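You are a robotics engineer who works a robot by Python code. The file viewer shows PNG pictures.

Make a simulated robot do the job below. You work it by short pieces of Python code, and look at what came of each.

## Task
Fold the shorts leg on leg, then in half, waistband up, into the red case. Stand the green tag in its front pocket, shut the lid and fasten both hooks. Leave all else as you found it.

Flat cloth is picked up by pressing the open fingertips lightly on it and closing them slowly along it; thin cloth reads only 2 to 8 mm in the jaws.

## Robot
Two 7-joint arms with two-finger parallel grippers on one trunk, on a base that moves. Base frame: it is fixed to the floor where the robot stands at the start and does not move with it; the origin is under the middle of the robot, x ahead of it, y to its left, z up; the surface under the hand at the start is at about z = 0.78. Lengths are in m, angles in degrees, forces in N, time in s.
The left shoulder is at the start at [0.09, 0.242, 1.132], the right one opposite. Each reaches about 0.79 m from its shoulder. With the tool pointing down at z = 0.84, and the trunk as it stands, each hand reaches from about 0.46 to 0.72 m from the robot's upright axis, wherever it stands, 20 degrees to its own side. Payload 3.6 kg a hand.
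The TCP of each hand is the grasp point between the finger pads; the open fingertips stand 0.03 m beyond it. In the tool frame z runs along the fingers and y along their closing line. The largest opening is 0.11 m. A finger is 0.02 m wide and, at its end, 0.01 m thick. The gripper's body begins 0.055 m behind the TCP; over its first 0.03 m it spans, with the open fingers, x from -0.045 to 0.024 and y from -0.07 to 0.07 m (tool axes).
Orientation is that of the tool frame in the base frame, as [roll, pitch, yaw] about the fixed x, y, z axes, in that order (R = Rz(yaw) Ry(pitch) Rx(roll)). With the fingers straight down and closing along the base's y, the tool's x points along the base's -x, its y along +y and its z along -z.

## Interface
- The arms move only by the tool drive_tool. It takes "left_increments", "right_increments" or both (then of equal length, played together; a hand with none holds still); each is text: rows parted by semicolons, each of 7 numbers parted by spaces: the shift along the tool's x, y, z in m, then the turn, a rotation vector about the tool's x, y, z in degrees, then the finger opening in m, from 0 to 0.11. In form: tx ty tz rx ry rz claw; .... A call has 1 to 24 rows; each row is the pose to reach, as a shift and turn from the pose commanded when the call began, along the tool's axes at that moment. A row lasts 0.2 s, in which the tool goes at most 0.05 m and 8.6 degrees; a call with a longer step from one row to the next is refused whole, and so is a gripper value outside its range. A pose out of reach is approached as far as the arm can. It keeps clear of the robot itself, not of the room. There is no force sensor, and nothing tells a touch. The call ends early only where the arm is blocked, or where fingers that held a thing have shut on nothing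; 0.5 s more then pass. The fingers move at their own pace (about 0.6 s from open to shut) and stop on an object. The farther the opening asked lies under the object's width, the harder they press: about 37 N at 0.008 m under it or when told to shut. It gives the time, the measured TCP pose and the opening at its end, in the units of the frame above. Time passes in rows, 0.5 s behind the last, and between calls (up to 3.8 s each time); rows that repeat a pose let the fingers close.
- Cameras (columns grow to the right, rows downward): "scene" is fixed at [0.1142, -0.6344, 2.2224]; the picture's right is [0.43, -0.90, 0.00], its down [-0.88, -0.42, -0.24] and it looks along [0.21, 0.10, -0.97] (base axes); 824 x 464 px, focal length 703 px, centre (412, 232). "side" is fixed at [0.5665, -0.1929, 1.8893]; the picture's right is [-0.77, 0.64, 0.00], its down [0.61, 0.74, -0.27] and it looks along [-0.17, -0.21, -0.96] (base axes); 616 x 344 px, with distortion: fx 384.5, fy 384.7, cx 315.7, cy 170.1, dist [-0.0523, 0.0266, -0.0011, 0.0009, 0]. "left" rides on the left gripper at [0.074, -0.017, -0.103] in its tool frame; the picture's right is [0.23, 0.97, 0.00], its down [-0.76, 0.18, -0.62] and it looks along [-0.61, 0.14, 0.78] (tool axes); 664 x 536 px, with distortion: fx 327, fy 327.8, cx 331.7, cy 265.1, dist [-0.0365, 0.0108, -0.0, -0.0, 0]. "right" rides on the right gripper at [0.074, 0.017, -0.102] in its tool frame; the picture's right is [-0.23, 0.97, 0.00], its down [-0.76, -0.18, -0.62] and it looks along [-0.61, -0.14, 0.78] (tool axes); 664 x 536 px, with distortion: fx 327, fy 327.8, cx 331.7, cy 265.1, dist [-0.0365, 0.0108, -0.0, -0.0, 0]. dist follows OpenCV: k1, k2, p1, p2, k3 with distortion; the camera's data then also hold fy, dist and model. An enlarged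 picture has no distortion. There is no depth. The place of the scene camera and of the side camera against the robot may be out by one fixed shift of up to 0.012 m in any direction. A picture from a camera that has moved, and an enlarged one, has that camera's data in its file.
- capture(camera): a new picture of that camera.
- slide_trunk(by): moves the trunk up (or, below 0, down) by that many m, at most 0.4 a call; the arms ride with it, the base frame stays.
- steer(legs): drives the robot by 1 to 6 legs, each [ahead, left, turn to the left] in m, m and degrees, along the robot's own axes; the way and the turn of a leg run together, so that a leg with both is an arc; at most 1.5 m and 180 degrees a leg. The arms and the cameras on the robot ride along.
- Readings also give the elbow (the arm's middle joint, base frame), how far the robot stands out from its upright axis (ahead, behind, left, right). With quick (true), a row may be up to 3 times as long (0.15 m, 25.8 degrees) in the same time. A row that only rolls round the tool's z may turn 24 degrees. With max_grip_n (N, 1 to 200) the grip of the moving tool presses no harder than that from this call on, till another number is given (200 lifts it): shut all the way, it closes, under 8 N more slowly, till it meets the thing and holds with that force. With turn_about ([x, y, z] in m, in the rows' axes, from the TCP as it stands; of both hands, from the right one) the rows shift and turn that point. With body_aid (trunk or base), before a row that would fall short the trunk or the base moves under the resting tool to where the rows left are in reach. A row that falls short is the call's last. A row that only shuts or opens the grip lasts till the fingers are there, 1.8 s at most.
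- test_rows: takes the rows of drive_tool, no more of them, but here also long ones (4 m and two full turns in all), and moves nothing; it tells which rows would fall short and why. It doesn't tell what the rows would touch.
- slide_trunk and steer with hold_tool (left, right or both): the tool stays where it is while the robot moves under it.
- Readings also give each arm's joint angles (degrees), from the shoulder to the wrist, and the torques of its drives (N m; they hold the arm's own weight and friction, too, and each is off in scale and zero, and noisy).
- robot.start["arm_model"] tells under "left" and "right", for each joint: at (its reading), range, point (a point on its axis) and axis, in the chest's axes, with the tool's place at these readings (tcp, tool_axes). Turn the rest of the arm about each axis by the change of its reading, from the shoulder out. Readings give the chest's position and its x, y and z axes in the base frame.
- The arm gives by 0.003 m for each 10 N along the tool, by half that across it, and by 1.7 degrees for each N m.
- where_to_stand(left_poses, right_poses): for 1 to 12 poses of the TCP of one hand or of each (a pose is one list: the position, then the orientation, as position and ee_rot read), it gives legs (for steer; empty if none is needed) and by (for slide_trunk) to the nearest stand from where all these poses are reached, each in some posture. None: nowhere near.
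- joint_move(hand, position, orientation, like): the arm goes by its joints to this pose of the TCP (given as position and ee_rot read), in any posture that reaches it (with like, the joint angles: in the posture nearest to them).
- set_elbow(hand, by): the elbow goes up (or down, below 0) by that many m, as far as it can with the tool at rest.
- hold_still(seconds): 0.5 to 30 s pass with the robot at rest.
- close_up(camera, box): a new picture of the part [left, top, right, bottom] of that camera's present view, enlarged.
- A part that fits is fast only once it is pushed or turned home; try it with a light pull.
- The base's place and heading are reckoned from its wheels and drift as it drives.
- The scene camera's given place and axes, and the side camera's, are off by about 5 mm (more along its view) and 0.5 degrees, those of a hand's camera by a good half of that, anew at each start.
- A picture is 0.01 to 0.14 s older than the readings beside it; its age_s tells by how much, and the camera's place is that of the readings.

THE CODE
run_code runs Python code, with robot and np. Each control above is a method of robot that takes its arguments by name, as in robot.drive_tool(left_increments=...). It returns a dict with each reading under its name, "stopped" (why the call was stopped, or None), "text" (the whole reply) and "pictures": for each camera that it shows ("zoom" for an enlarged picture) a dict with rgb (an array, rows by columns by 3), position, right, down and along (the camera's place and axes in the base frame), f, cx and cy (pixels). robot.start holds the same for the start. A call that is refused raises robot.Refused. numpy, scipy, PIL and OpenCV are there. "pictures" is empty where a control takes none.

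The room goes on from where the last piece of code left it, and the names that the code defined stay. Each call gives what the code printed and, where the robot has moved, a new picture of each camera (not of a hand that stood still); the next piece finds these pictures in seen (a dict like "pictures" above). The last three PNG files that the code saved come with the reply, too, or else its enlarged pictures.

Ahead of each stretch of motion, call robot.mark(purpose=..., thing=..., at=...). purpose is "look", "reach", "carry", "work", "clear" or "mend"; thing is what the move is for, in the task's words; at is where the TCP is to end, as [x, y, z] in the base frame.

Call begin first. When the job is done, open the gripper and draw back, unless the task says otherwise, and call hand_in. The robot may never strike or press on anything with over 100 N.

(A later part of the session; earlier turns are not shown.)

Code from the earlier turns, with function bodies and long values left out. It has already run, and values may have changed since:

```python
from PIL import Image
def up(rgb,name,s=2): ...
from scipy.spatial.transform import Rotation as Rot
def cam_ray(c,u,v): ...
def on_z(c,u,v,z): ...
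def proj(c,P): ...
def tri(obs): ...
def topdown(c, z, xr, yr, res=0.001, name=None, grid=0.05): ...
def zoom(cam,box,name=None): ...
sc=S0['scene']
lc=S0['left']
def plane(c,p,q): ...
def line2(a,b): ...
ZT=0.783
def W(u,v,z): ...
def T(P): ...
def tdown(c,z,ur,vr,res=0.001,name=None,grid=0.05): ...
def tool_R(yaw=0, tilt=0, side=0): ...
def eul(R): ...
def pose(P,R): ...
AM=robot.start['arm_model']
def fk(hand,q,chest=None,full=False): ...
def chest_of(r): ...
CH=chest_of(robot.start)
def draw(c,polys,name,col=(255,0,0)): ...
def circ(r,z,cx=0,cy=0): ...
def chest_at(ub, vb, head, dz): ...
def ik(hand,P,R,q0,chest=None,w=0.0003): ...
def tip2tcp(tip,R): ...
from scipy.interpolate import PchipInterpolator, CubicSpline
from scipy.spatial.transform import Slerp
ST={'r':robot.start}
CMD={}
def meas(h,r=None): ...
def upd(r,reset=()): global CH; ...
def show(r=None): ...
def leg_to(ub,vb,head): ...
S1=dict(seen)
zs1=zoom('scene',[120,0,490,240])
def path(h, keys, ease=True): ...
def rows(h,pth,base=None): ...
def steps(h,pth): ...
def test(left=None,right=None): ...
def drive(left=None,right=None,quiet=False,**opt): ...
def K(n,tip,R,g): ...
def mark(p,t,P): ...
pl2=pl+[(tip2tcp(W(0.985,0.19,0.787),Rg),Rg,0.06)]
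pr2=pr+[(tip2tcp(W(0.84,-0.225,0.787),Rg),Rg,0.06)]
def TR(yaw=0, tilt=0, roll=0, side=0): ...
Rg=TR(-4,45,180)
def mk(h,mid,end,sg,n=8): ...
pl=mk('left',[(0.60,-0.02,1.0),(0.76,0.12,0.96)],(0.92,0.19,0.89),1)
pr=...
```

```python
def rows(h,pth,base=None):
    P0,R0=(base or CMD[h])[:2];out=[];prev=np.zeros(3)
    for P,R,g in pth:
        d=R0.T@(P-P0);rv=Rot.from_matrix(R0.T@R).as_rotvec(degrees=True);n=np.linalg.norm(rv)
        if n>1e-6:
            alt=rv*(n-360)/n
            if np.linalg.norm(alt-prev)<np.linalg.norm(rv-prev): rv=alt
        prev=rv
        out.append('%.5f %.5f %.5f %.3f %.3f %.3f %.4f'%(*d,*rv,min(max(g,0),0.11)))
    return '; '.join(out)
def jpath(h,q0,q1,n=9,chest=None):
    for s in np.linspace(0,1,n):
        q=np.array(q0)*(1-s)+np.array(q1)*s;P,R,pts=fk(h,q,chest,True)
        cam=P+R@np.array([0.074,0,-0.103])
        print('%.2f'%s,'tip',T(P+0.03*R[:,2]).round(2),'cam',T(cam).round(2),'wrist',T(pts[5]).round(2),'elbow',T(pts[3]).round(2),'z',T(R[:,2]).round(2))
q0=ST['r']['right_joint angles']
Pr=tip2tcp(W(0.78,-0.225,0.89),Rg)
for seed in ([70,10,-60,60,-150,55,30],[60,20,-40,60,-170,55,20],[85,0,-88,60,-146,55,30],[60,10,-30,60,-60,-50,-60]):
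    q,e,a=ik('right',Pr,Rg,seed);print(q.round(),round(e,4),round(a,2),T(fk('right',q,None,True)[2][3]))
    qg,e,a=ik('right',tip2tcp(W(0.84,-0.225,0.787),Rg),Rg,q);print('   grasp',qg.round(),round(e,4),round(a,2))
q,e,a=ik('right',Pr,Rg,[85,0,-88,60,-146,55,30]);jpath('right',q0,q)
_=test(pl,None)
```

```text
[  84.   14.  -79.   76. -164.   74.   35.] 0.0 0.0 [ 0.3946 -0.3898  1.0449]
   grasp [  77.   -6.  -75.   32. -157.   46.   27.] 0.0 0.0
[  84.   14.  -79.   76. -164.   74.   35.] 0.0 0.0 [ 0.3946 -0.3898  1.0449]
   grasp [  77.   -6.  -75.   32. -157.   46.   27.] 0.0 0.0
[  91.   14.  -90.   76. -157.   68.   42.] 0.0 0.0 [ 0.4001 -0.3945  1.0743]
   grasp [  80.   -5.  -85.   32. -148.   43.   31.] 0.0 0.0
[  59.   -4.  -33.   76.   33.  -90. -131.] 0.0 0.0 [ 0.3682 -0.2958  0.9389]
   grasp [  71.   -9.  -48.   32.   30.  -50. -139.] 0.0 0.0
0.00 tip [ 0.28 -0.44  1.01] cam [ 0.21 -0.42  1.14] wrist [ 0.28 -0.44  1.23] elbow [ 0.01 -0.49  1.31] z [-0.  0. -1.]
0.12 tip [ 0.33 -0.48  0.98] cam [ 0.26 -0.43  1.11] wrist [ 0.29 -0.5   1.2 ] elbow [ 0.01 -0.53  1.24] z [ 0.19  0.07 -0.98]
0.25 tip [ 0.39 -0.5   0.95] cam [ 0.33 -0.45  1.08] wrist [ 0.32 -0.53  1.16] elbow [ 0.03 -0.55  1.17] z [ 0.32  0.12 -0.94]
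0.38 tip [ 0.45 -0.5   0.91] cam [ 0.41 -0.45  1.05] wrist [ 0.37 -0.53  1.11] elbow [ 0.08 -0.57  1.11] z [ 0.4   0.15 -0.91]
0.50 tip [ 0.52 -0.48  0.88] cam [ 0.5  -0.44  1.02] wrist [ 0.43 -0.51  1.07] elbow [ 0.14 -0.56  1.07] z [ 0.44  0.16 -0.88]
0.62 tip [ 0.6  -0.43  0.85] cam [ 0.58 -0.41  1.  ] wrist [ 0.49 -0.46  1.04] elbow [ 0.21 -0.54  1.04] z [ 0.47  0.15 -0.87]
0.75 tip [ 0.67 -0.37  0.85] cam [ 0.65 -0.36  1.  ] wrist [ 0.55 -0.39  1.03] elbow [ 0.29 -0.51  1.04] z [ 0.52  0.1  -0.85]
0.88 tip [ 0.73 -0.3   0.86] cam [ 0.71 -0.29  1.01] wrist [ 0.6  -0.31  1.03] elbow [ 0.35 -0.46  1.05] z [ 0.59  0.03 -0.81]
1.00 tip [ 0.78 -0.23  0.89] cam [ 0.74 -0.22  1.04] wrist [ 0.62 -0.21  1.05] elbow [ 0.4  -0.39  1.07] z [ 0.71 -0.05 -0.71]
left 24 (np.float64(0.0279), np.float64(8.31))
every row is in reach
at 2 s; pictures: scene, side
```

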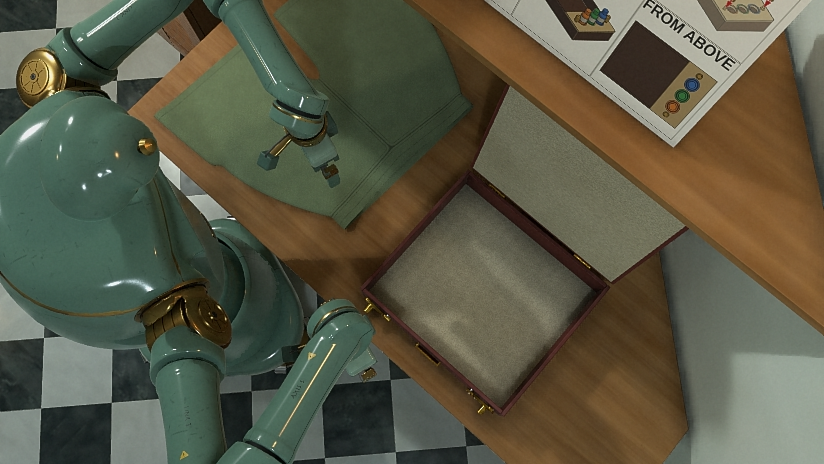

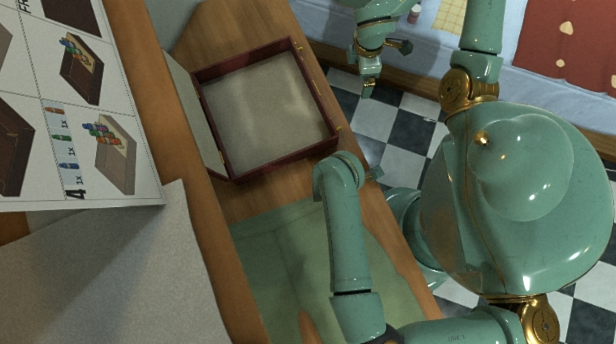

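```python
def rotm(a,t):
    Kx=np.array([[0,-a[2],a[1]],[a[2],0,-a[0]],[-a[1],a[0],0]]);return np.eye(3)+np.sin(t)*Kx+(1-np.cos(t))*Kx@Kx
def sp1(a,p,q):
    p=p-a*(a@p);q=q-a*(a@q);return np.arctan2(a@np.cross(p,q),p@q)
def sp2(a1,a2,p,q):
    c=a1@a2;al=(c*(a2@p)-a1@q)/(c*c-1);be=(c*(a1@q)-a2@p)/(c*c-1);n=np.cross(a1,a2)
    g2=(p@p-al*al-be*be-2*al*be*c)/(n@n)
    if g2<0: return []
    out=[]
    for s in(1,-1):
        z=al*a1+be*a2+s*np.sqrt(g2)*n;out.append((sp1(a1,z,q),sp1(a2,p,z)))
    return out
def wrap(d): return (np.array(d)+180)%360-180
def allik(h,P,R,chest=None,step=6):
    m=AM[h];cp,ca=chest or CH;ax=[np.array(a)/np.linalg.norm(a) for a in m['axis']];pt=np.array(m['point']);at=np.array(m['at']);lo,hi=np.array(m['range']).T
    R0=np.array(m['tool_axes']).T;S=pt[1];Wr=pt[5];E=pt[3]
    Rc=ca.T@R@R0.T;Wt=ca.T@(P-cp)+Rc@(Wr-np.array(m['tcp']));d=np.linalg.norm(Wt-S)
    q4s=np.arange(2,144.01,0.25);ds=np.array([np.linalg.norm(E+rotm(ax[3],np.radians(q-at[3]))@(Wr-E)-S) for q in q4s]) if (h,'d') not in _c else _c[(h,'d')]
    _c[(h,'d')]=ds;i0=ds.argmax()
    if d>ds[i0] or d<ds[-1]: return []
    q4=np.interp(-d,-ds[i0:],q4s[i0:]);R4=rotm(ax[3],np.radians(q4-at[3]));w=E+R4@(Wr-E)-S;out=[]
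    for q3 in np.arange(-147,147.1,step):
        R3=rotm(ax[2],np.radians(q3-at[2]))
        for t1,t2 in sp2(ax[0],ax[1],R3@w,(Wt-S)*np.linalg.norm(w)/d):
            R12=rotm(ax[0],t1)@rotm(ax[1],t2);Rw=(R12@R3@R4).T@Rc
            for t5,t6 in sp2(ax[4],ax[5],ax[6],Rw@ax[6]):
                R7=(rotm(ax[4],t5)@rotm(ax[5],t6)).T@Rw;e=np.cross(ax[6],[1,0,0]);t7=sp1(ax[6],e,R7@e)
                q=wrap(at+np.degrees([t1,t2,0,0,t5,t6,t7]));q[2]=q3;q[3]=q4
                mg=np.minimum(q-lo,hi-q);el=cp+ca@(S+R12@R3@(E-S))
                if mg.min()>0: out.append((q,np.delete(mg,3).min(),el))
    return out
_c={}
def best(h,tip,R,chest=None,lab=''):
    s=[x for x in allik(h,tip2tcp(W(*tip),R),R,chest) if x[0][2]<20 and x[0][1]<100]
    o=lab+' '+h
    for nm,sg in(('A',1),('B',-1)):
        b=[x for x in s if x[0][5]*sg>0]
        if b: x=max(b,key=lambda x:x[1]);o+=' | %s m%d %s el%s'%(nm,x[1],x[0].round().astype(int),T(x[2]).round(2))
        else: o+=' | %s none'%nm
    print(o)
c1=CH;c2=chest_at(-0.02,0,0,0);c3=chest_at(0.03,-0.38,-15,0)
for roll in(180,0):
  print('roll',roll)
  for h,L in(('right',[((0.84,-0.225,0.787),TR(-4,45,roll),c1),((0.66,-0.22,0.95),TR(-4,45,roll),c1),((0.66,-0.22,0.95),TR(-4,45,roll),c2),((0.475,-0.22,0.8),TR(-4,45,roll),c2),((0.41,0.01,0.787),TR(0,0,roll),c2),((0.41,0.01,1.1),TR(0,0,roll),c2),((0.66,-0.66,1.1),TR(90,0,roll),c3),((0.42,-0.66,0.81),TR(90,0,roll),c3)]),
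             ('left',[((0.985,0.19,0.787),TR(-4,45,roll),c1),((0.69,0.21,1.03),TR(-4,45,roll),c1),((0.69,0.21,1.03),TR(-4,45,roll),c2),((0.385,0.24,0.8),TR(-4,45,roll),c2),((0.655,0.0,0.787),TR(0,0,roll),c2),((0.655,0.0,1.1),TR(0,0,roll),c2),((0.66,-0.40,1.1),TR(90,0,roll),c3),((0.42,-0.40,0.81),TR(90,0,roll),c3)])):
    for i,(tip,R,c) in enumerate(L): best(h,tip,R,c,str(i))
```

```text
roll 180
0 right | A m17 [  82   -5  -93   32 -142   41   35] el[ 0.42 -0.29  1.03] | B m17 [  82   -5  -93   32   59  -41 -124] el[ 0.42 -0.29  1.03]
1 right | A m21 [ 50   2 -33 112 142 126 -19] el[ 0.33 -0.32  0.9 ] | B m51 [100  29 -93 112  69 -88 -76] el[ 0.36 -0.46  1.12]
2 right | A m22 [ 52   3  -9  99 142 115 -26] el[ 0.29 -0.26  0.91] | B m65 [ 91  42 -81  99  67 -85 -90] el[ 0.32 -0.43  1.09]
3 right | A m20 [  6   4  -9 130 143  96 -16] el[ 0.07 -0.26  0.82] | B m68 [ 53  54 -75 130  37 -95 -69] el[ 0.21 -0.48  0.98]
4 right | A m32 [  94   10 -105   97 -126   89   63] el[ 0.38 -0.27  1.09] | B m34 [  84   11  -93   97  105 -104  -61] el[ 0.37 -0.27  1.04]
5 right | A m33 [133  10 -93  91 -96 113  44] el[ 0.34 -0.27  1.29] | B m7 [ 128   10  -87   91  157 -119  -56] el[ 0.35 -0.27  1.27]
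6 right | A none | B none
7 right | A m37 [  98   41 -105  113 -126   90  -58] el[ 0.25 -0.88  1.11] | B m7 [  50   30  -45  113  116 -152 -165] el[ 0.2  -0.82  0.93]
0 left | A m48 [  84   32  -99   33 -114   30   24] el[0.57 0.26 1.05] | B m31 [  88   31 -111   33   90  -27 -140] el[0.57 0.25 1.06]
1 left | A m16 [ 151   83 -129  138 -148   90   44] el[0.41 0.48 1.17] | B m63 [  76   83  -51  138   88 -100  -83] el[0.42 0.48 1.12]
2 left | A m36 [ 122   38 -111   89 -128   62   42] el[0.32 0.41 1.21] | B m62 [ 102   40  -81   89   80  -81 -107] el[0.33 0.42 1.14]
3 left | A none | B none
4 left | A none | B none
5 left | A none | B none
6 left | A m37 [ 127   14 -105   52 -108  123   99] el[ 0.46 -0.19  1.26] | B m15 [ 115   14  -75   52  149 -147   24] el[ 0.48 -0.2   1.21]
7 left | A m14 [  79   29  -87  121 -148  114  158] el[ 0.47 -0.11  1.03] | B m52 [  85   29  -93  121  106 -107   51] el[ 0.48 -0.12  1.05]
roll 0
0 right | A m17 [  82   -5  -93   32 -142   41 -145] el[ 0.42 -0.29  1.03] | B m17 [ 82  -5 -93  32  59 -41  56] el[ 0.42 -0.29  1.03]
1 right | A m18 [ 46  -5 -27 112 135 126 151] el[ 0.32 -0.28  0.89] | B m51 [100  29 -93 112  69 -88 104] el[ 0.36 -0.46  1.12]
2 right | A m21 [ 121   37 -123   98 -142   61 -112] el[ 0.32 -0.41  1.21] | B m65 [ 91  42 -81  98  67 -85  90] el[ 0.32 -0.43  1.09]
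3 right | A m15 [  5  -7  -3 130 142  94 153] el[ 0.06 -0.2   0.82] | B m67 [ 42  51 -63 130  36 -96 104] el[ 0.19 -0.47  0.96]
4 right | A m32 [  94   10 -105   97 -126   89 -117] el[ 0.38 -0.27  1.09] | B m34 [  84   11  -93   97  104 -104  119] el[ 0.37 -0.27  1.04]
5 right | A m33 [ 133   10  -93   91  -96  113 -136] el[ 0.34 -0.27  1.29] | B m7 [ 128   10  -87   91  157 -119  124] el[ 0.35 -0.27  1.27]
6 right | A none | B none
7 right | A m37 [  98   41 -105  113 -126   90  122] el[ 0.25 -0.88  1.11] | B m57 [  83   43  -87  113  107 -105   -1] el[ 0.23 -0.88  1.06]
0 left | A m19 [  91   29 -123   33  -93   23 -153] el[0.57 0.25 1.06] | B m54 [ 81  32 -87  33  74 -34  38] el[0.56 0.26 1.04]
1 left | A m16 [ 151   83 -129  138 -148   90 -136] el[0.41 0.48 1.17] | B m63 [  76   83  -51  138   88 -100   97] el[0.42 0.48 1.12]
2 left | A m33 [ 122   38 -111   89 -128   62 -138] el[0.32 0.41 1.21] | B m62 [102  40 -81  89  80 -81  73] el[0.33 0.42 1.14]
3 left | A none | B none
4 left | A none | B none
5 left | A none | B none
6 left | A m37 [ 127   14 -105   52 -108  123  -81] el[ 0.46 -0.19  1.26] | B m15 [ 115   14  -75   52  149 -147 -156] el[ 0.48 -0.2   1.21]
7 left | A m36 [ 102   26 -111  121 -126   86   -4] el[ 0.49 -0.14  1.12] | B m44 [  79   29  -87  121  107 -114 -127] el[ 0.47 -0.11  1.03]
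at 2 s; pictures: none, as the robot has not moved
```

```python
def pick(h,P,R,br=-1,chest=None,q3=None):
    s=[x for x in allik(h,P,R,chest,3) if x[0][2]<20 and x[0][1]<100 and x[0][5]*br>0]
    if not s: return None
    if q3 is not None: return min(s,key=lambda x:abs(x[0][2]-q3))[0]
    return max(s,key=lambda x:x[1])[0]
PL=tip2tcp(W(0.90,0.19,0.92),Rg);qL=pick('left',PL,Rg,q3=-90);print(qL.round());jpath('left',ST['r']['left_joint angles'],qL,11)
for tip in[(0.58,-0.18,0.97),(0.65,-0.15,0.95)]:
    PR=tip2tcp(W(*tip),Rg);qR=pick('right',PR,Rg,q3=-85);print(qR.round());jpath('right',ST['r']['right_joint angles'],qR,11)
```

```text
[  94.   58.  -90.   86.   67.  -62. -107.]
0.00 tip [ 0.48 -0.17  1.03] cam [ 0.41 -0.15  1.16] wrist [ 0.48 -0.17  1.25] elbow [0.55 0.11 1.25] z [ 0.   -0.01 -1.  ]
0.10 tip [ 0.47 -0.2   1.03] cam [ 0.43 -0.15  1.17] wrist [ 0.53 -0.15  1.24] elbow [0.56 0.14 1.23] z [-0.25 -0.21 -0.94]
0.20 tip [ 0.47 -0.22  1.06] cam [ 0.46 -0.14  1.19] wrist [ 0.57 -0.12  1.23] elbow [0.57 0.17 1.21] z [-0.44 -0.45 -0.78]
0.30 tip [ 0.5  -0.25  1.1 ] cam [ 0.5  -0.14  1.21] wrist [ 0.6  -0.09  1.22] elbow [0.57 0.19 1.2 ] z [-0.48 -0.7  -0.53]
0.40 tip [ 0.56 -0.26  1.14] cam [ 0.55 -0.13  1.23] wrist [ 0.64 -0.06  1.2 ] elbow [0.58 0.22 1.18] z [-0.36 -0.89 -0.26]
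0.50 tip [ 0.65 -0.24  1.17] cam [ 0.62 -0.11  1.24] wrist [ 0.67 -0.02  1.18] elbow [0.58 0.25 1.17] z [-0.09 -0.99 -0.06]
0.60 tip [ 0.75 -0.2   1.17] cam [ 0.69 -0.07  1.23] wrist [0.7  0.02 1.16] elbow [0.57 0.28 1.15] z [ 0.25 -0.97  0.03]
0.70 tip [ 0.84 -0.12  1.13] cam [ 0.75 -0.02  1.21] wrist [0.72 0.06 1.14] elbow [0.57 0.31 1.14] z [ 0.58 -0.82 -0.03]
0.80 tip [ 0.91 -0.02  1.07] cam [0.81 0.04 1.17] wrist [0.73 0.1  1.12] elbow [0.55 0.33 1.13] z [ 0.79 -0.57 -0.21]
0.90 tip [0.92 0.09 1.  ] cam [0.85 0.12 1.12] wrist [0.74 0.15 1.1 ] elbow [0.54 0.36 1.12] z [ 0.84 -0.3  -0.46]
1.00 tip [0.9  0.19 0.92] cam [0.86 0.19 1.07] wrist [0.74 0.2  1.08] elbow [0.52 0.38 1.11] z [ 0.71 -0.05 -0.71]
[  94.   27.  -84.  129.   79. -114.  -58.]
0.00 tip [ 0.28 -0.44  1.01] cam [ 0.21 -0.42  1.14] wrist [ 0.28 -0.44  1.23] elbow [ 0.01 -0.49  1.31] z [-0.  0. -1.]
0.10 tip [ 0.35 -0.38  1.01] cam [ 0.24 -0.39  1.12] wrist [ 0.28 -0.46  1.2 ] elbow [ 0.   -0.52  1.26] z [ 0.3   0.36 -0.88]
0.20 tip [ 0.41 -0.34  1.05] cam [ 0.28 -0.37  1.13] wrist [ 0.29 -0.47  1.18] elbow [ 0.01 -0.54  1.21] z [ 0.55  0.59 -0.59]
0.30 tip [ 0.47 -0.32  1.1 ] cam [ 0.33 -0.35  1.15] wrist [ 0.31 -0.46  1.15] elbow [ 0.04 -0.56  1.16] z [ 0.72  0.65 -0.24]
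0.40 tip [ 0.52 -0.32  1.14] cam [ 0.37 -0.35  1.18] wrist [ 0.33 -0.45  1.14] elbow [ 0.07 -0.57  1.12] z [0.83 0.55 0.03]
0.50 tip [ 0.56 -0.33  1.15] cam [ 0.42 -0.35  1.2 ] wrist [ 0.36 -0.42  1.12] elbow [ 0.12 -0.57  1.09] z [0.91 0.39 0.13]
0.60 tip [ 0.6  -0.32  1.13] cam [ 0.47 -0.35  1.19] wrist [ 0.39 -0.38  1.12] elbow [ 0.17 -0.56  1.07] z [0.96 0.26 0.05]
0.70 tip [ 0.63 -0.29  1.08] cam [ 0.51 -0.33  1.18] wrist [ 0.41 -0.33  1.12] elbow [ 0.22 -0.55  1.06] z [ 0.97  0.19 -0.14]
0.80 tip [ 0.63 -0.25  1.04] cam [ 0.54 -0.28  1.15] wrist [ 0.43 -0.28  1.12] elbow [ 0.28 -0.52  1.06] z [ 0.91  0.15 -0.38]
0.90 tip [ 0.61 -0.21  0.99] cam [ 0.54 -0.23  1.13] wrist [ 0.43 -0.23  1.12] elbow [ 0.33 -0.49  1.07] z [ 0.81  0.08 -0.58]
1.00 tip [ 0.58 -0.18  0.97] cam [ 0.54 -0.18  1.12] wrist [ 0.42 -0.17  1.13] elbow [ 0.37 -0.45  1.1 ] z [ 0.71 -0.05 -0.71]
[  91.   17.  -84.  111.   71. -105.  -69.]
0.00 tip [ 0.28 -0.44  1.01] cam [ 0.21 -0.42  1.14] wrist [ 0.28 -0.44  1.23] elbow [ 0.01 -0.49  1.31] z [-0.  0. -1.]
0.10 tip [ 0.35 -0.39  1.01] cam [ 0.25 -0.4   1.12] wrist [ 0.29 -0.47  1.2 ] elbow [ 0.   -0.52  1.26] z [ 0.31  0.35 -0.88]
0.20 tip [ 0.42 -0.36  1.05] cam [ 0.29 -0.38  1.12] wrist [ 0.3  -0.48  1.18] elbow [ 0.02 -0.54  1.2 ] z [ 0.57  0.58 -0.59]
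0.30 tip [ 0.49 -0.34  1.1 ] cam [ 0.35 -0.37  1.14] wrist [ 0.32 -0.48  1.15] elbow [ 0.05 -0.56  1.15] z [ 0.74  0.63 -0.24]
0.40 tip [ 0.54 -0.35  1.13] cam [ 0.4  -0.37  1.17] wrist [ 0.36 -0.47  1.12] elbow [ 0.09 -0.57  1.11] z [0.85 0.53 0.03]
0.50 tip [ 0.6  -0.36  1.13] cam [ 0.45 -0.37  1.18] wrist [ 0.4  -0.44  1.1 ] elbow [ 0.14 -0.56  1.07] z [0.92 0.36 0.13]
0.60 tip [ 0.65 -0.35  1.11] cam [ 0.51 -0.36  1.17] wrist [ 0.43 -0.4   1.09] elbow [ 0.19 -0.55  1.05] z [0.97 0.23 0.06]
0.70 tip [ 0.68 -0.31  1.06] cam [ 0.56 -0.33  1.15] wrist [ 0.46 -0.34  1.09] elbow [ 0.25 -0.53  1.04] z [ 0.98  0.15 -0.13]
0.80 tip [ 0.69 -0.25  1.02] cam [ 0.6  -0.28  1.13] wrist [ 0.49 -0.28  1.1 ] elbow [ 0.3  -0.5   1.04] z [ 0.93  0.12 -0.36]
0.90 tip [ 0.68 -0.19  0.98] cam [ 0.61 -0.22  1.11] wrist [ 0.5  -0.21  1.1 ] elbow [ 0.35 -0.46  1.06] z [ 0.82  0.07 -0.57]
1.00 tip [ 0.65 -0.15  0.95] cam [ 0.61 -0.15  1.1 ] wrist [ 0.49 -0.14  1.11] elbow [ 0.39 -0.41  1.08] z [ 0.71 -0.05 -0.71]
at 2 s; pictures: none, as the robot has not moved
```

```python
def jmove(h,P,R,q=None):
    kw=dict(hand=h,position=[float(a) for a in P],orientation=[float(a) for a in eul(R)])
    if q is not None: kw['like']=[float(a) for a in q]
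    r=robot.joint_move(**kw);upd(r);CMD[h]=(np.array(P),R,CMD[h][2])
    if r['stopped']: CMD[h]=meas(h)+(CMD[h][2],)
    return r
mark('reach','shorts',PL)
try:
    r=jmove('left',PL,Rg,qL);print(r['text'][:200])
    if not r['stopped']:
        mark('reach','shorts',PR)
        r=jmove('right',PR,Rg,qR)
except robot.Refused as e: print('refused',e)
show()
```

```text
time: 6.6
left_position: [0.8975, -0.0579, 0.9412]
left_ee_rot: [-179.9, -45.0, -20.1]
left_grip_width: 0.11
left_joint angles: [93.5, 57.6, -89.1, 85.7, 67.1, -62.3, -107.6]
left_joint torques: [14.3
t 10.7 stopped None
left tcp [0.8794 0.1912 0.9414] tip [0.9005 0.1897 0.9202] z [ 0.71 -0.05 -0.71] y [-0.07 -1.   -0.  ] grip 0.11 err [ 0.5 -0.3  0.2] 
   q [93.6, 57.6, -89.0, 85.7, 67.2, -62.4, -107.7] elbow [0.5232 0.3853 1.1072] tq [14.27, -0.02, 8.55, 1.54, -0.39, 0.2, -0.24]
right tcp [ 0.6292 -0.1482  0.9705] tip [ 0.6505 -0.1497  0.9494] z [ 0.71 -0.05 -0.7 ] y [-0.07 -1.   -0.  ] grip 0.11 err [ 0.4  0.3 -0.7] 
   q [90.9, 17.4, -84.4, 110.9, 70.1, -104.6, -68.8] elbow [ 0.3928 -0.4084  1.0799] tq [14.69, 0.92, 8.83, 1.39, -0.74, -0.11, -0.01]
base [0.1109 0.0038] -17.5 chest [ 0.1783 -0.0198  1.1361] [-0.249, 0.514]
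at 11 s; pictures: scene, right, left, side
```

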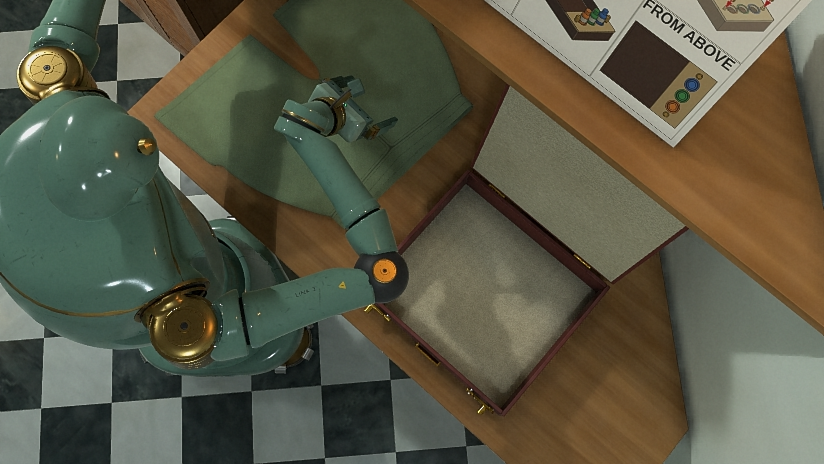

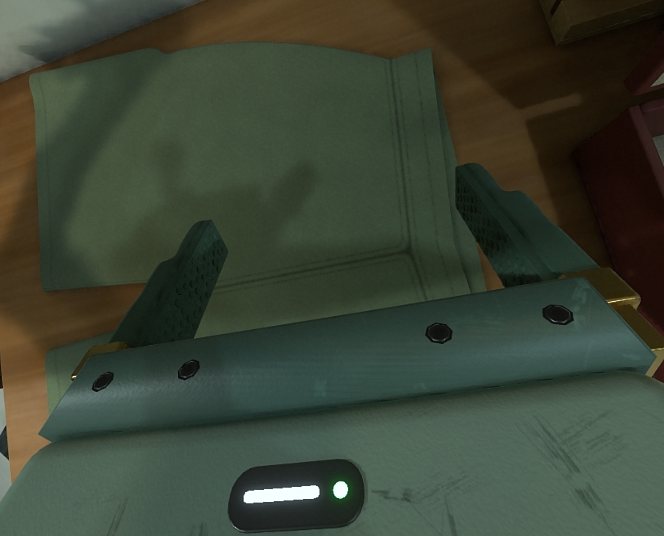

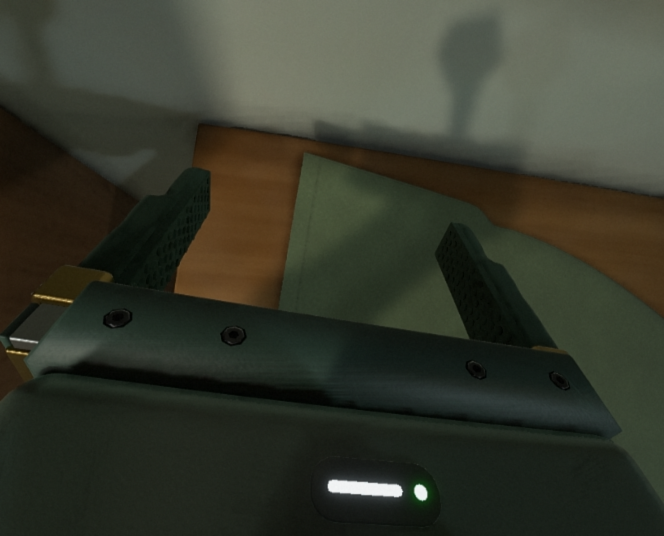

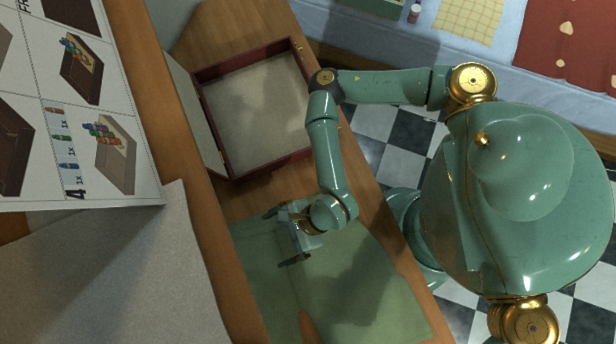

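```python
S2=dict(seen)
t1=zoom('right',[500,0,664,130],'a.png')
tdown(S2['left'],ZT,(0.75,1.1),(-0.1,0.35),0.0005,'b.png')
tdown(S2['right'],ZT,(0.6,1.15),(-0.6,0.35),0.00085,'c.png')
print('hem corner',tri([(S2['left'],304,153),(S2['right'],29,76)]))
print('notch',tri([(S2['left'],492,224),(S2['right'],165,53)]))
print('waist corner',tri([(sc,472,106.5),(S2['right'],431,48)]))
print('seam',tri([(S2['right'],410,252),(S1['left'],322,232),(lc,50,179)]))
print('crotch',tri([(S1['left'],490,230),(lc,229,260)]))
print('inner far hem',tri([(S1['left'],612,246),(S2['right'],44,290)]))
```

```text
hem corner (array([ 1.0045, -0.0767,  0.7831]), [0.003278095053779982, 0.0032780950537801504])
notch (array([ 0.9148, -0.2475,  0.7808]), [0.003014667181412585, 0.0030146671814127155])
waist corner (array([ 0.7337, -0.4844,  0.793 ]), [0.007395743656445587, 0.007395743656445684])
seam (array([ 0.5644, -0.3655,  0.795 ]), [0.0011766800548706398, 0.0028868449874233436, 0.0027004654011321])
crotch (array([ 0.6515, -0.1526,  0.7787]), [0.003591582407614523, 0.0035915824076146177])
inner far hem (array([0.7401, 0.0162, 0.7755]), [0.001228465232445783, 0.0012284652324455918])
at 11 s; pictures: a.png, b.png, c.png
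```

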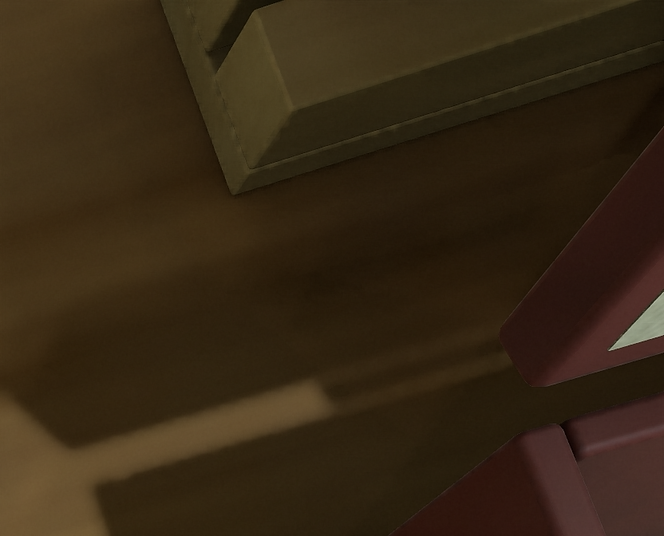

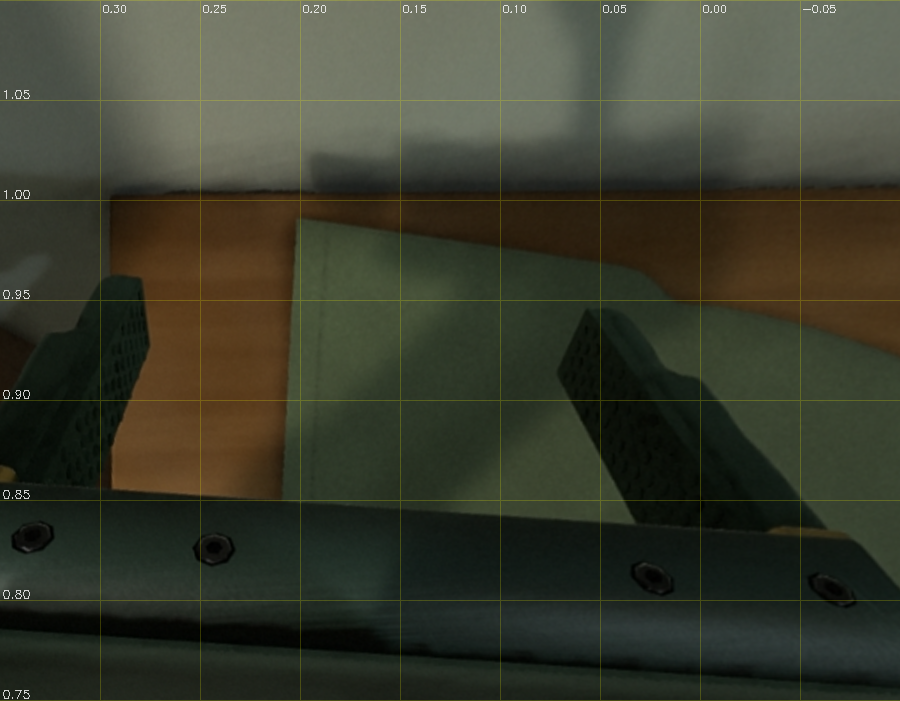

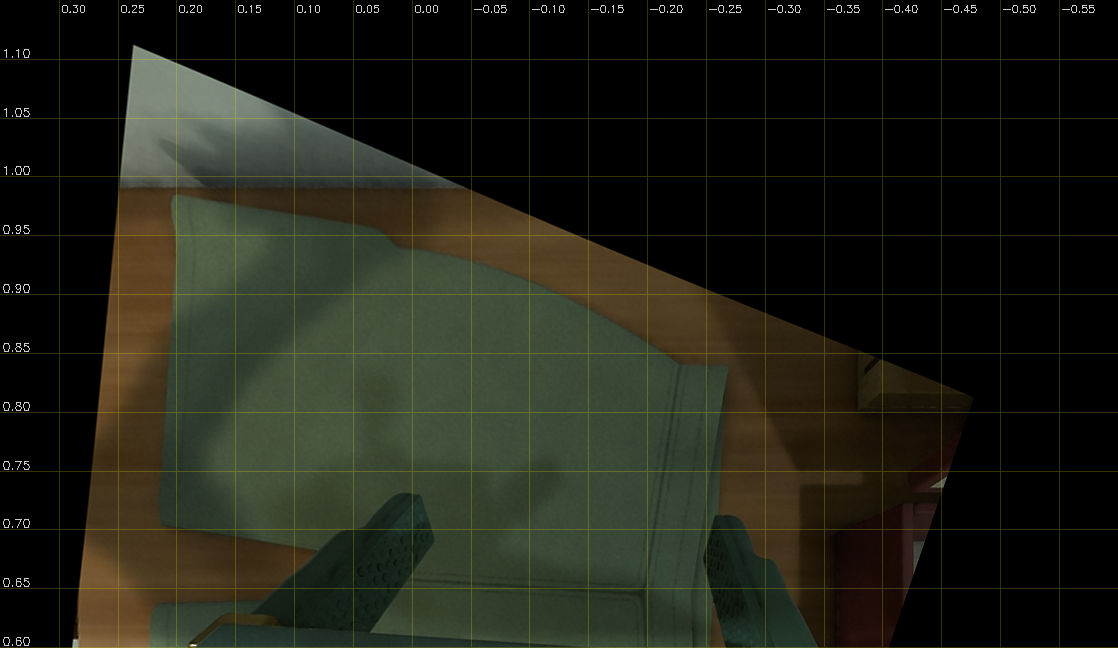

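```python
pl=path('left',[K(10,(0.958,0.168,0.82),Rg,0.05)])
pr=path('right',[K(6,(0.775,-0.215,0.875),Rg,0.07),K(4,(0.815,-0.235,0.82),Rg,0.05)])
test(pl,pr)
test(pl+[(tip2tcp(W(0.972,0.168,0.783),Rg),Rg,0.05)],pr+[(tip2tcp(W(0.828,-0.235,0.783),Rg),Rg,0.05)])
mark('reach','shorts',pl[-1][0])
r=drive(pl,pr)
```

```text
left 10 (np.float64(0.0118), np.float64(0.0))
right 10 (np.float64(0.0321), np.float64(0.0))
every row is in reach
left 11 (np.float64(0.0396), np.float64(0.0))
right 11 (np.float64(0.0392), np.float64(0.0))
every row is in reach
t 13.9 stopped None
left tcp [0.937  0.1692 0.8409] tip [0.958  0.1678 0.8196] z [ 0.7  -0.05 -0.71] y [-0.07 -1.   -0.  ] grip 0.0499 err [ 0.1 -0.3 -0.3] 
   q [84.5, 40.7, -89.6, 55.9, 63.1, -44.3, -119.3] elbow [0.5553 0.3051 1.0581] tq [17.04, 1.59, 6.91, 1.53, -0.25, 0.3, -0.2]
right tcp [ 0.7939 -0.2339  0.8405] tip [ 0.815  -0.2354  0.8192] z [ 0.7  -0.05 -0.71] y [-0.07 -1.   -0.  ] grip 0.0499 err [ 0.1 -0.4 -0.7] 
   q [82.0, 6.6, -85.8, 55.3, 53.5, -55.3, -113.2] elbow [ 0.4054 -0.3507  1.031 ] tq [18.39, 0.71, 7.14, 2.46, -0.44, 0.18, -0.05]
base [0.1109 0.0038] -17.5 chest [ 0.1785 -0.0198  1.136 ] [-0.249, 0.514]
at 14 s; pictures: scene, right, left, side
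```

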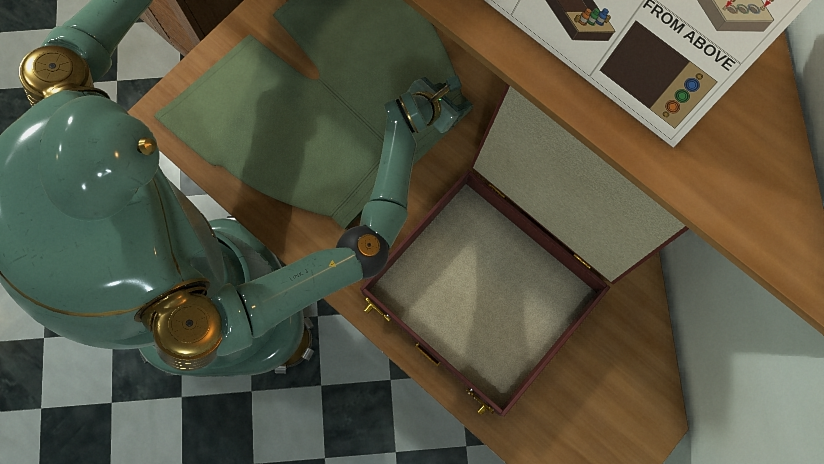

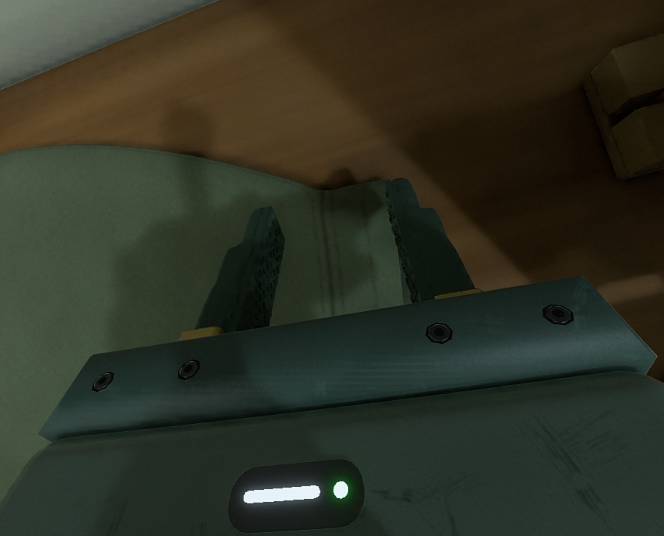

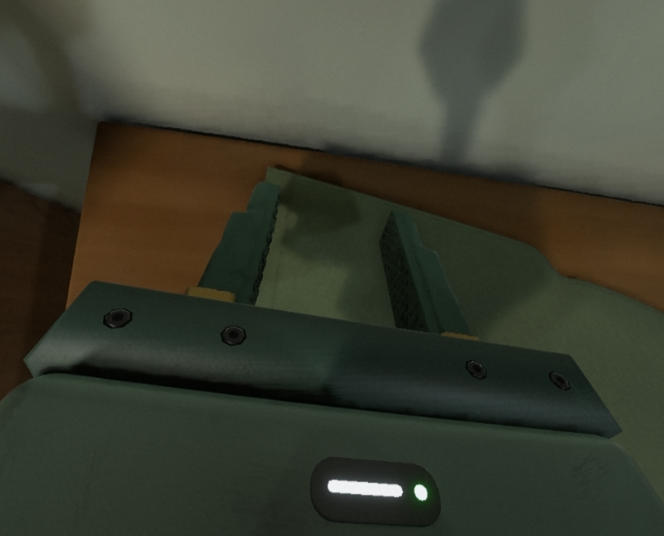

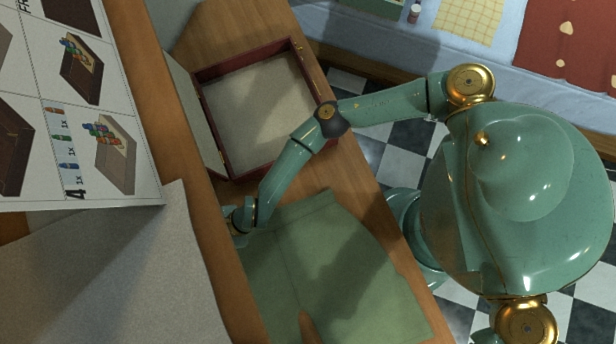

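```python
S3=dict(seen)
def tt(obs): P,e=tri(obs);return T(P),np.round(e,4)
print('hem corner',tt([(S2['left'],304,153),(S3['left'],267,166)]))
print('table corner',tt([(S2['left'],198.5,123.5),(S3['left'],98,122)]))
print('notch',tt([(S2['left'],492,224),(S3['left'],562,276)]))
print('rack corner',tt([(t1,233,194),(S3['right'],617,179)]))
print('band corner',tt([(S2['right'],392,59),(S3['right'],323,190)]))
def bright(z,name,g=0.55):
    Image.fromarray((255*(z['rgb']/255.)**g).astype(np.uint8)).save(name)
t2=zoom('right',[520,10,664,200]);bright(t2,'a.png')
a=tdown(S3['left'],0.782,(0.88,1.03),(0.05,0.3),0.0004,None,0.01);b=tdown(S3['right'],0.782,(0.75,0.9),(-0.35,-0.1),0.0004,None,0.01)
Image.fromarray(np.vstack([a[:370,:620],b[:370,:620]])).save('b.png')
```

```text
hem corner (array([0.988 , 0.2017, 0.7875]), array([0.0001, 0.0001]))
table corner (array([1.0028, 0.2955, 0.7799]), array([0.0006, 0.0006]))
notch (array([0.9452, 0.023 , 0.7969]), array([0.0001, 0.0001]))
rack corner (array([ 0.8044, -0.3845,  0.7758]), array([0.0001, 0.0001]))
band corner (array([ 0.8406, -0.2298,  0.7823]), array([0.0002, 0.0002]))
at 14 s; pictures: a.png, b.png
```

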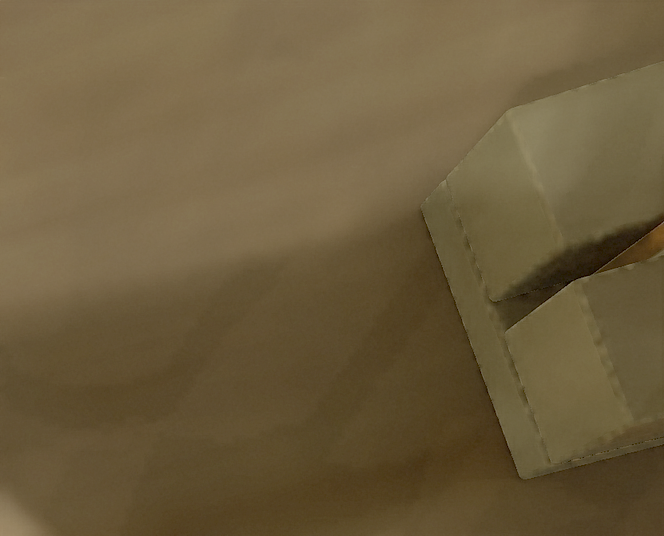

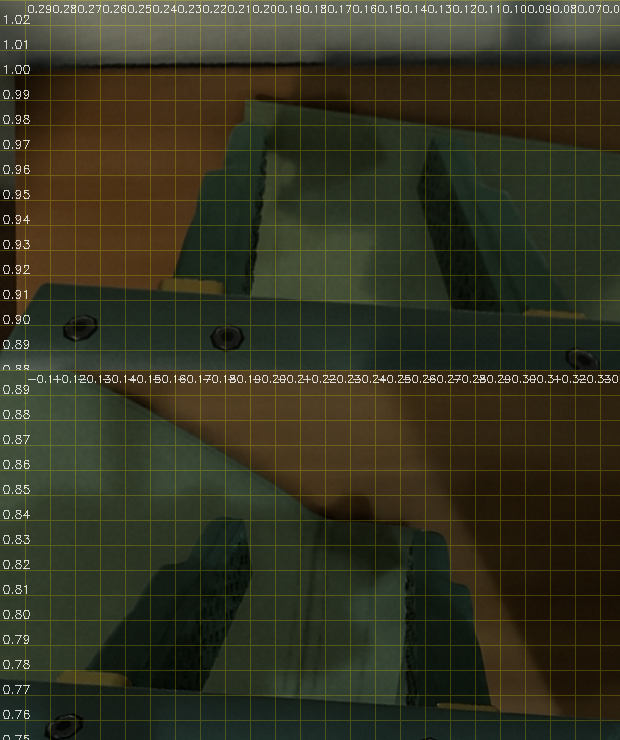

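```python
pl=path('left',[K(3,(0.977,0.168,0.797),Rg,0.05),K(3,(0.978,0.168,0.787),Rg,0.05)])
pr=path('right',[K(3,(0.830,-0.232,0.797),Rg,0.05),K(3,(0.831,-0.232,0.787),Rg,0.05)])
r=test(pl,pr)
if 'every row' in r['text']:
    mark('reach','shorts',pl[-1][0]);r=drive(pl,pr)
```

```text
left 6 (np.float64(0.0129), np.float64(0.0))
right 6 (np.float64(0.0117), np.float64(0.0))
every row is in reach
t 15.6 stopped None
left tcp [0.9568 0.1693 0.8144] tip [0.978  0.1678 0.7933] z [ 0.71 -0.05 -0.7 ] y [-0.07 -1.    0.  ] grip 0.0499 err [-0.  -0.2  6.2] 
   q [81.9, 32.5, -88.6, 38.8, 68.3, -36.1, -132.1] elbow [0.5624 0.263  1.0402] tq [11.29, 0.8, 2.68, 1.17, 0.18, -0.24, -0.09]
right tcp [ 0.8087 -0.2305  0.8081] tip [ 0.8298 -0.232   0.7868] z [ 0.7  -0.05 -0.71] y [-0.07 -1.   -0.  ] grip 0.0499 err [-1.2 -0.  -0.1] 
   q [79.9, -0.8, -86.5, 39.7, 53.2, -45.9, -121.2] elbow [ 0.4118 -0.3115  1.0198] tq [19.18, 0.52, 5.54, 2.78, -0.29, 0.21, 0.0]
base [0.1109 0.0038] -17.5 chest [ 0.1767 -0.02    1.1364] [-0.249, 0.514]
at 16 s; pictures: scene, right, left, side
```

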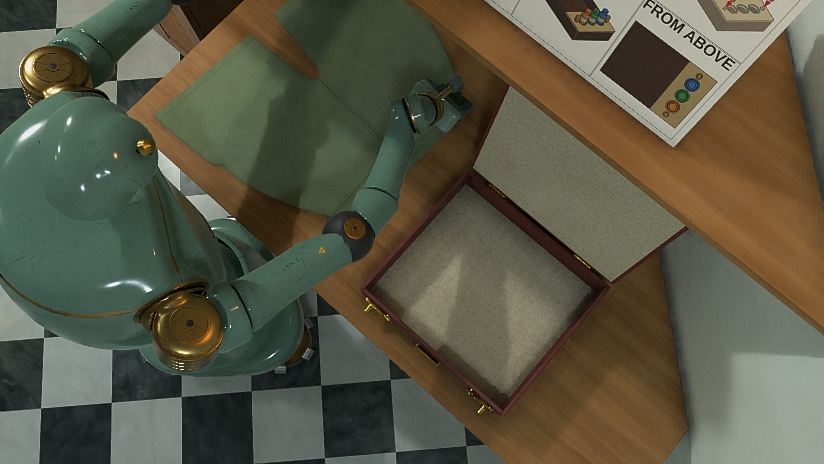

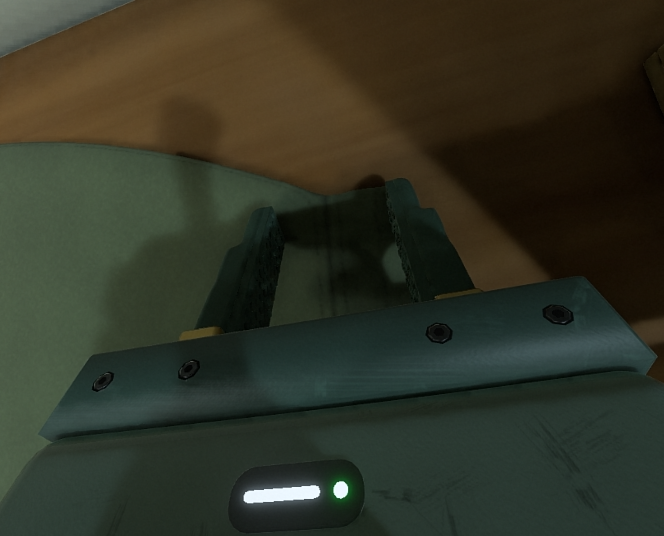

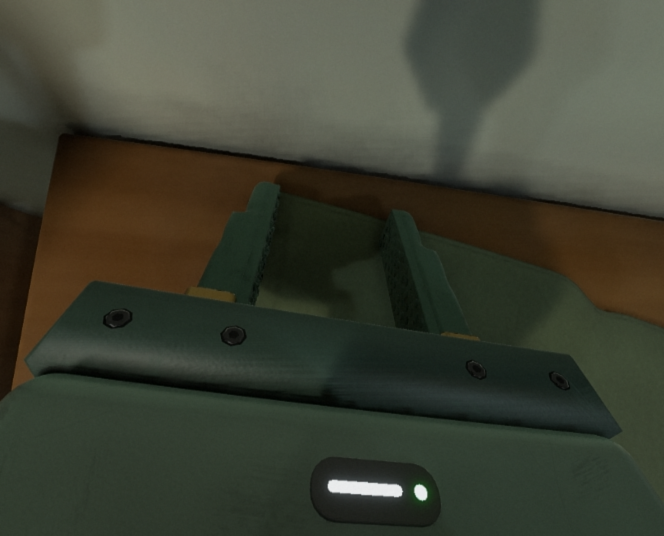

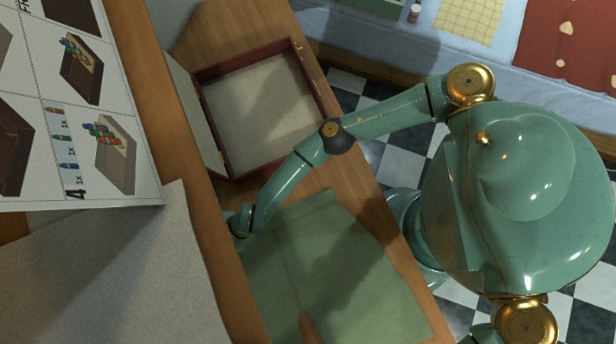

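```python
pr=path('right',[K(2,(0.831,-0.232,0.781),Rg,0.05)])
r=drive(None,pr)
```

```text
t 16.2 stopped None
left tcp [0.9567 0.1694 0.8144] tip [0.9779 0.1679 0.7933] z [ 0.71 -0.05 -0.7 ] y [-0.07 -1.    0.  ] grip 0.0499 err [-0.2 -0.1  6.2] 
   q [81.9, 32.4, -88.6, 38.6, 68.3, -36.0, -132.3] elbow [0.5624 0.263  1.0402] tq [11.77, 0.28, 3.0, 0.44, 0.19, -0.17, -0.23]
right tcp [ 0.8087 -0.2308  0.8056] tip [ 0.8298 -0.2323  0.7844] z [ 0.71 -0.05 -0.71] y [-0.07 -1.    0.  ] grip 0.0499 err [-1.2 -0.3  3.4] 
   q [79.7, -1.1, -86.6, 38.9, 52.7, -45.2, -121.4] elbow [ 0.4114 -0.3096  1.019 ] tq [14.34, 0.08, 3.97, 1.69, 0.22, 0.2, 0.03]
base [0.1109 0.0038] -17.5 chest [ 0.1761 -0.0196  1.1365] [-0.249, 0.514]
at 16 s; pictures: scene, side
```

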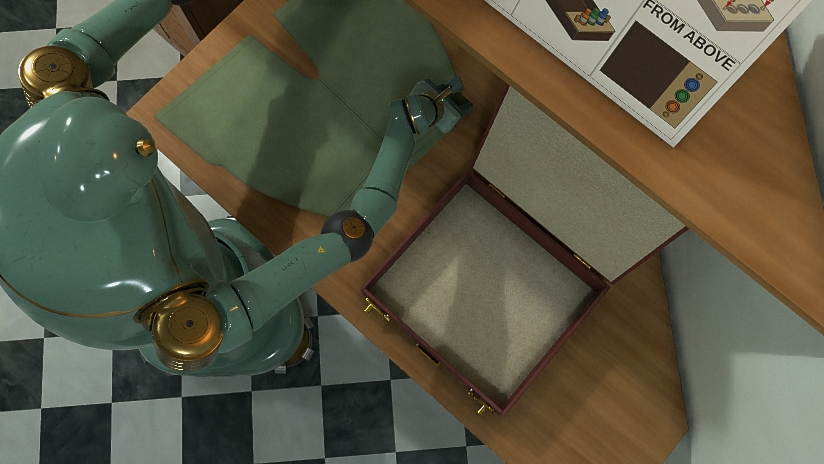

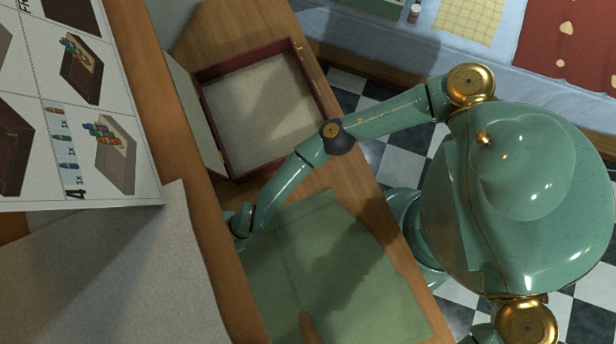

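```python
pl=path('left',[K(6,(0.976,0.153,0.789),Rg,0.014),K(1,(0.976,0.150,0.789),Rg,0.0),K(2,(0.976,0.150,0.789),Rg,0.0)])
pr=path('right',[K(6,(0.832,-0.217,0.781),Rg,0.014),K(1,(0.832,-0.214,0.781),Rg,0.0),K(2,(0.832,-0.214,0.781),Rg,0.0)])
r=drive(pl,pr)
```

```text
t 18.1 stopped None
left tcp [0.9552 0.1523 0.8145] tip [0.9764 0.1509 0.7933] z [ 0.71 -0.05 -0.71] y [-0.07 -1.   -0.  ] grip 0.0026 err [0.4 0.8 4.3] 
   q [82.2, 30.9, -88.8, 39.1, 66.2, -37.9, -128.5] elbow [0.5638 0.2542 1.04  ] tq [13.96, -1.22, 4.2, 1.75, 0.33, 0.24, -0.19]
right tcp [ 0.8106 -0.2146  0.8057] tip [ 0.832  -0.2163  0.7847] z [ 0.71 -0.06 -0.7 ] y [-0.08 -1.    0.01] grip 0.0096 err [-0.2 -2.   3.5] 
   q [79.5, -3.6, -86.8, 37.1, 51.0, -45.6, -119.4] elbow [ 0.4135 -0.2956  1.0189] tq [12.81, -0.55, 3.74, 3.04, 0.58, 0.3, 0.01]
base [0.1109 0.0038] -17.5 chest [ 0.1767 -0.0197  1.1363] [-0.249, 0.514]
at 18 s; pictures: scene, right, left, side
```

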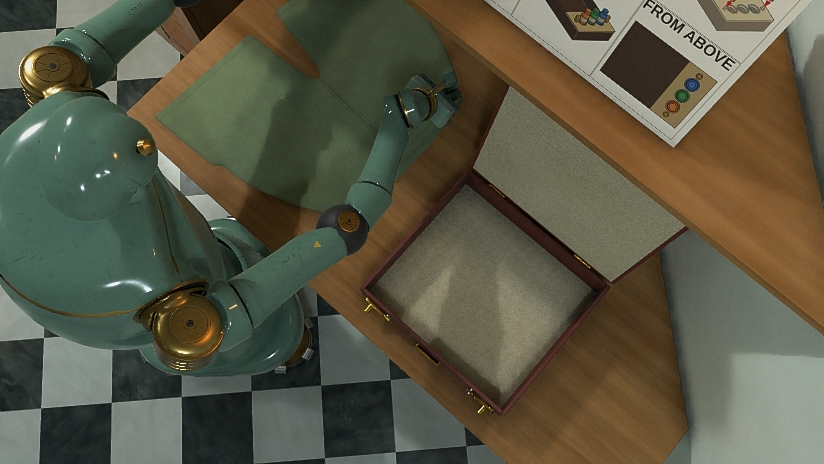

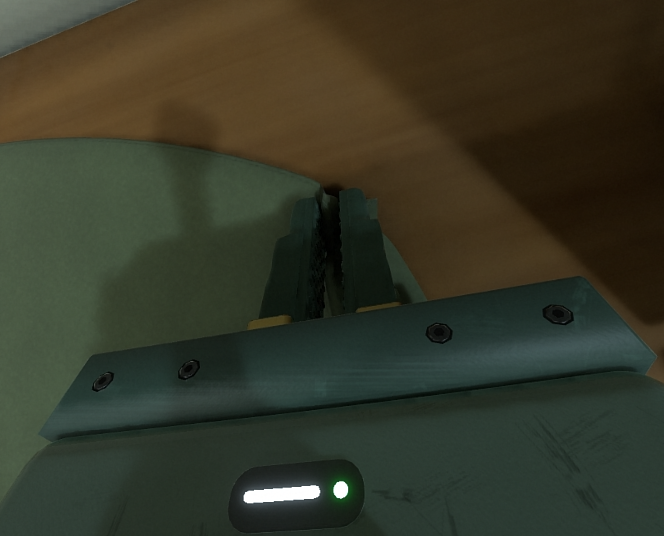

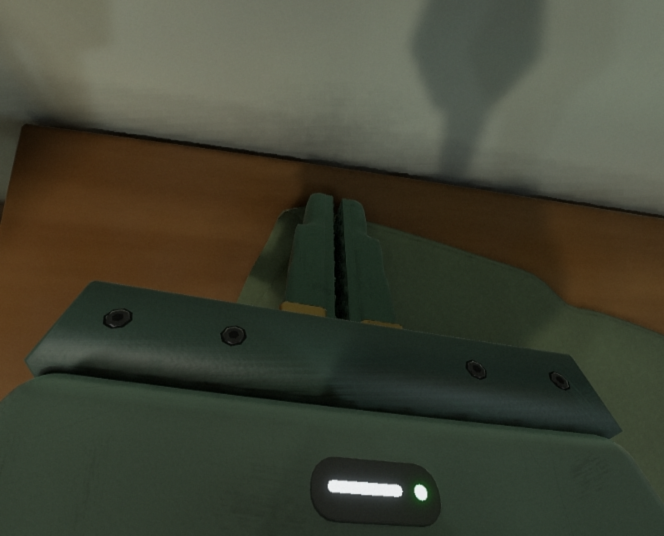

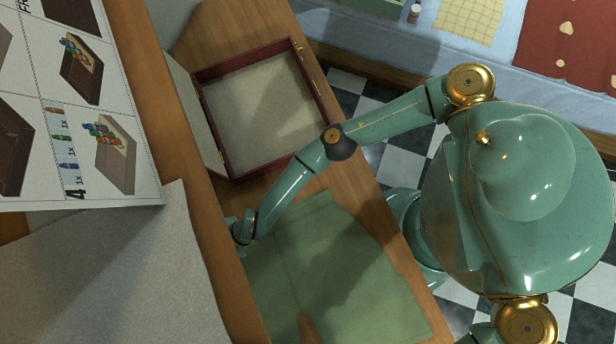

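```python
pl=path('left',[K(3,(0.968,0.151,0.83),Rg,0),K(4,(0.92,0.154,0.915),Rg,0),K(5,(0.82,0.16,0.995),Rg,0)])
pr=path('right',[K(3,(0.827,-0.214,0.805),Rg,0),K(4,(0.808,-0.213,0.85),Rg,0),K(5,(0.775,-0.211,0.885),Rg,0)])
r=test(pl,pr)
mark('work','shorts',pl[-1][0]);r=drive(pl,pr)
```

```text
left 12 (np.float64(0.0274), np.float64(0.0))
right 12 (np.float64(0.0132), np.float64(0.0))
every row is in reach
t 21.5 stopped None
left tcp [0.7991 0.1618 1.0161] tip [0.8202 0.1603 0.9948] z [ 0.7  -0.05 -0.71] y [-0.07 -1.   -0.  ] grip 0.0026 err [ 0.2  0.3 -0.1] 
   q [100.9, 63.9, -85.8, 108.7, 75.9, -84.1, -91.9] elbow [0.504  0.4119 1.1321] tq [12.23, -0.87, 8.85, 0.93, -0.65, 0.02, -0.2]
right tcp [ 0.7534 -0.2094  0.9056] tip [ 0.7746 -0.2108  0.8844] z [ 0.71 -0.05 -0.71] y [-0.07 -1.   -0.  ] grip 0.0091 err [-0.4  0.1 -0.6] 
   q [86.3, 13.4, -84.2, 77.3, 57.8, -72.8, -99.9] elbow [ 0.3984 -0.3884  1.0541] tq [18.72, 0.87, 8.92, 2.4, -0.54, 0.01, 0.0]
base [0.1109 0.0038] -17.5 chest [ 0.1787 -0.02    1.1354] [-0.249, 0.514]
at 22 s; pictures: scene, right, left, side
```

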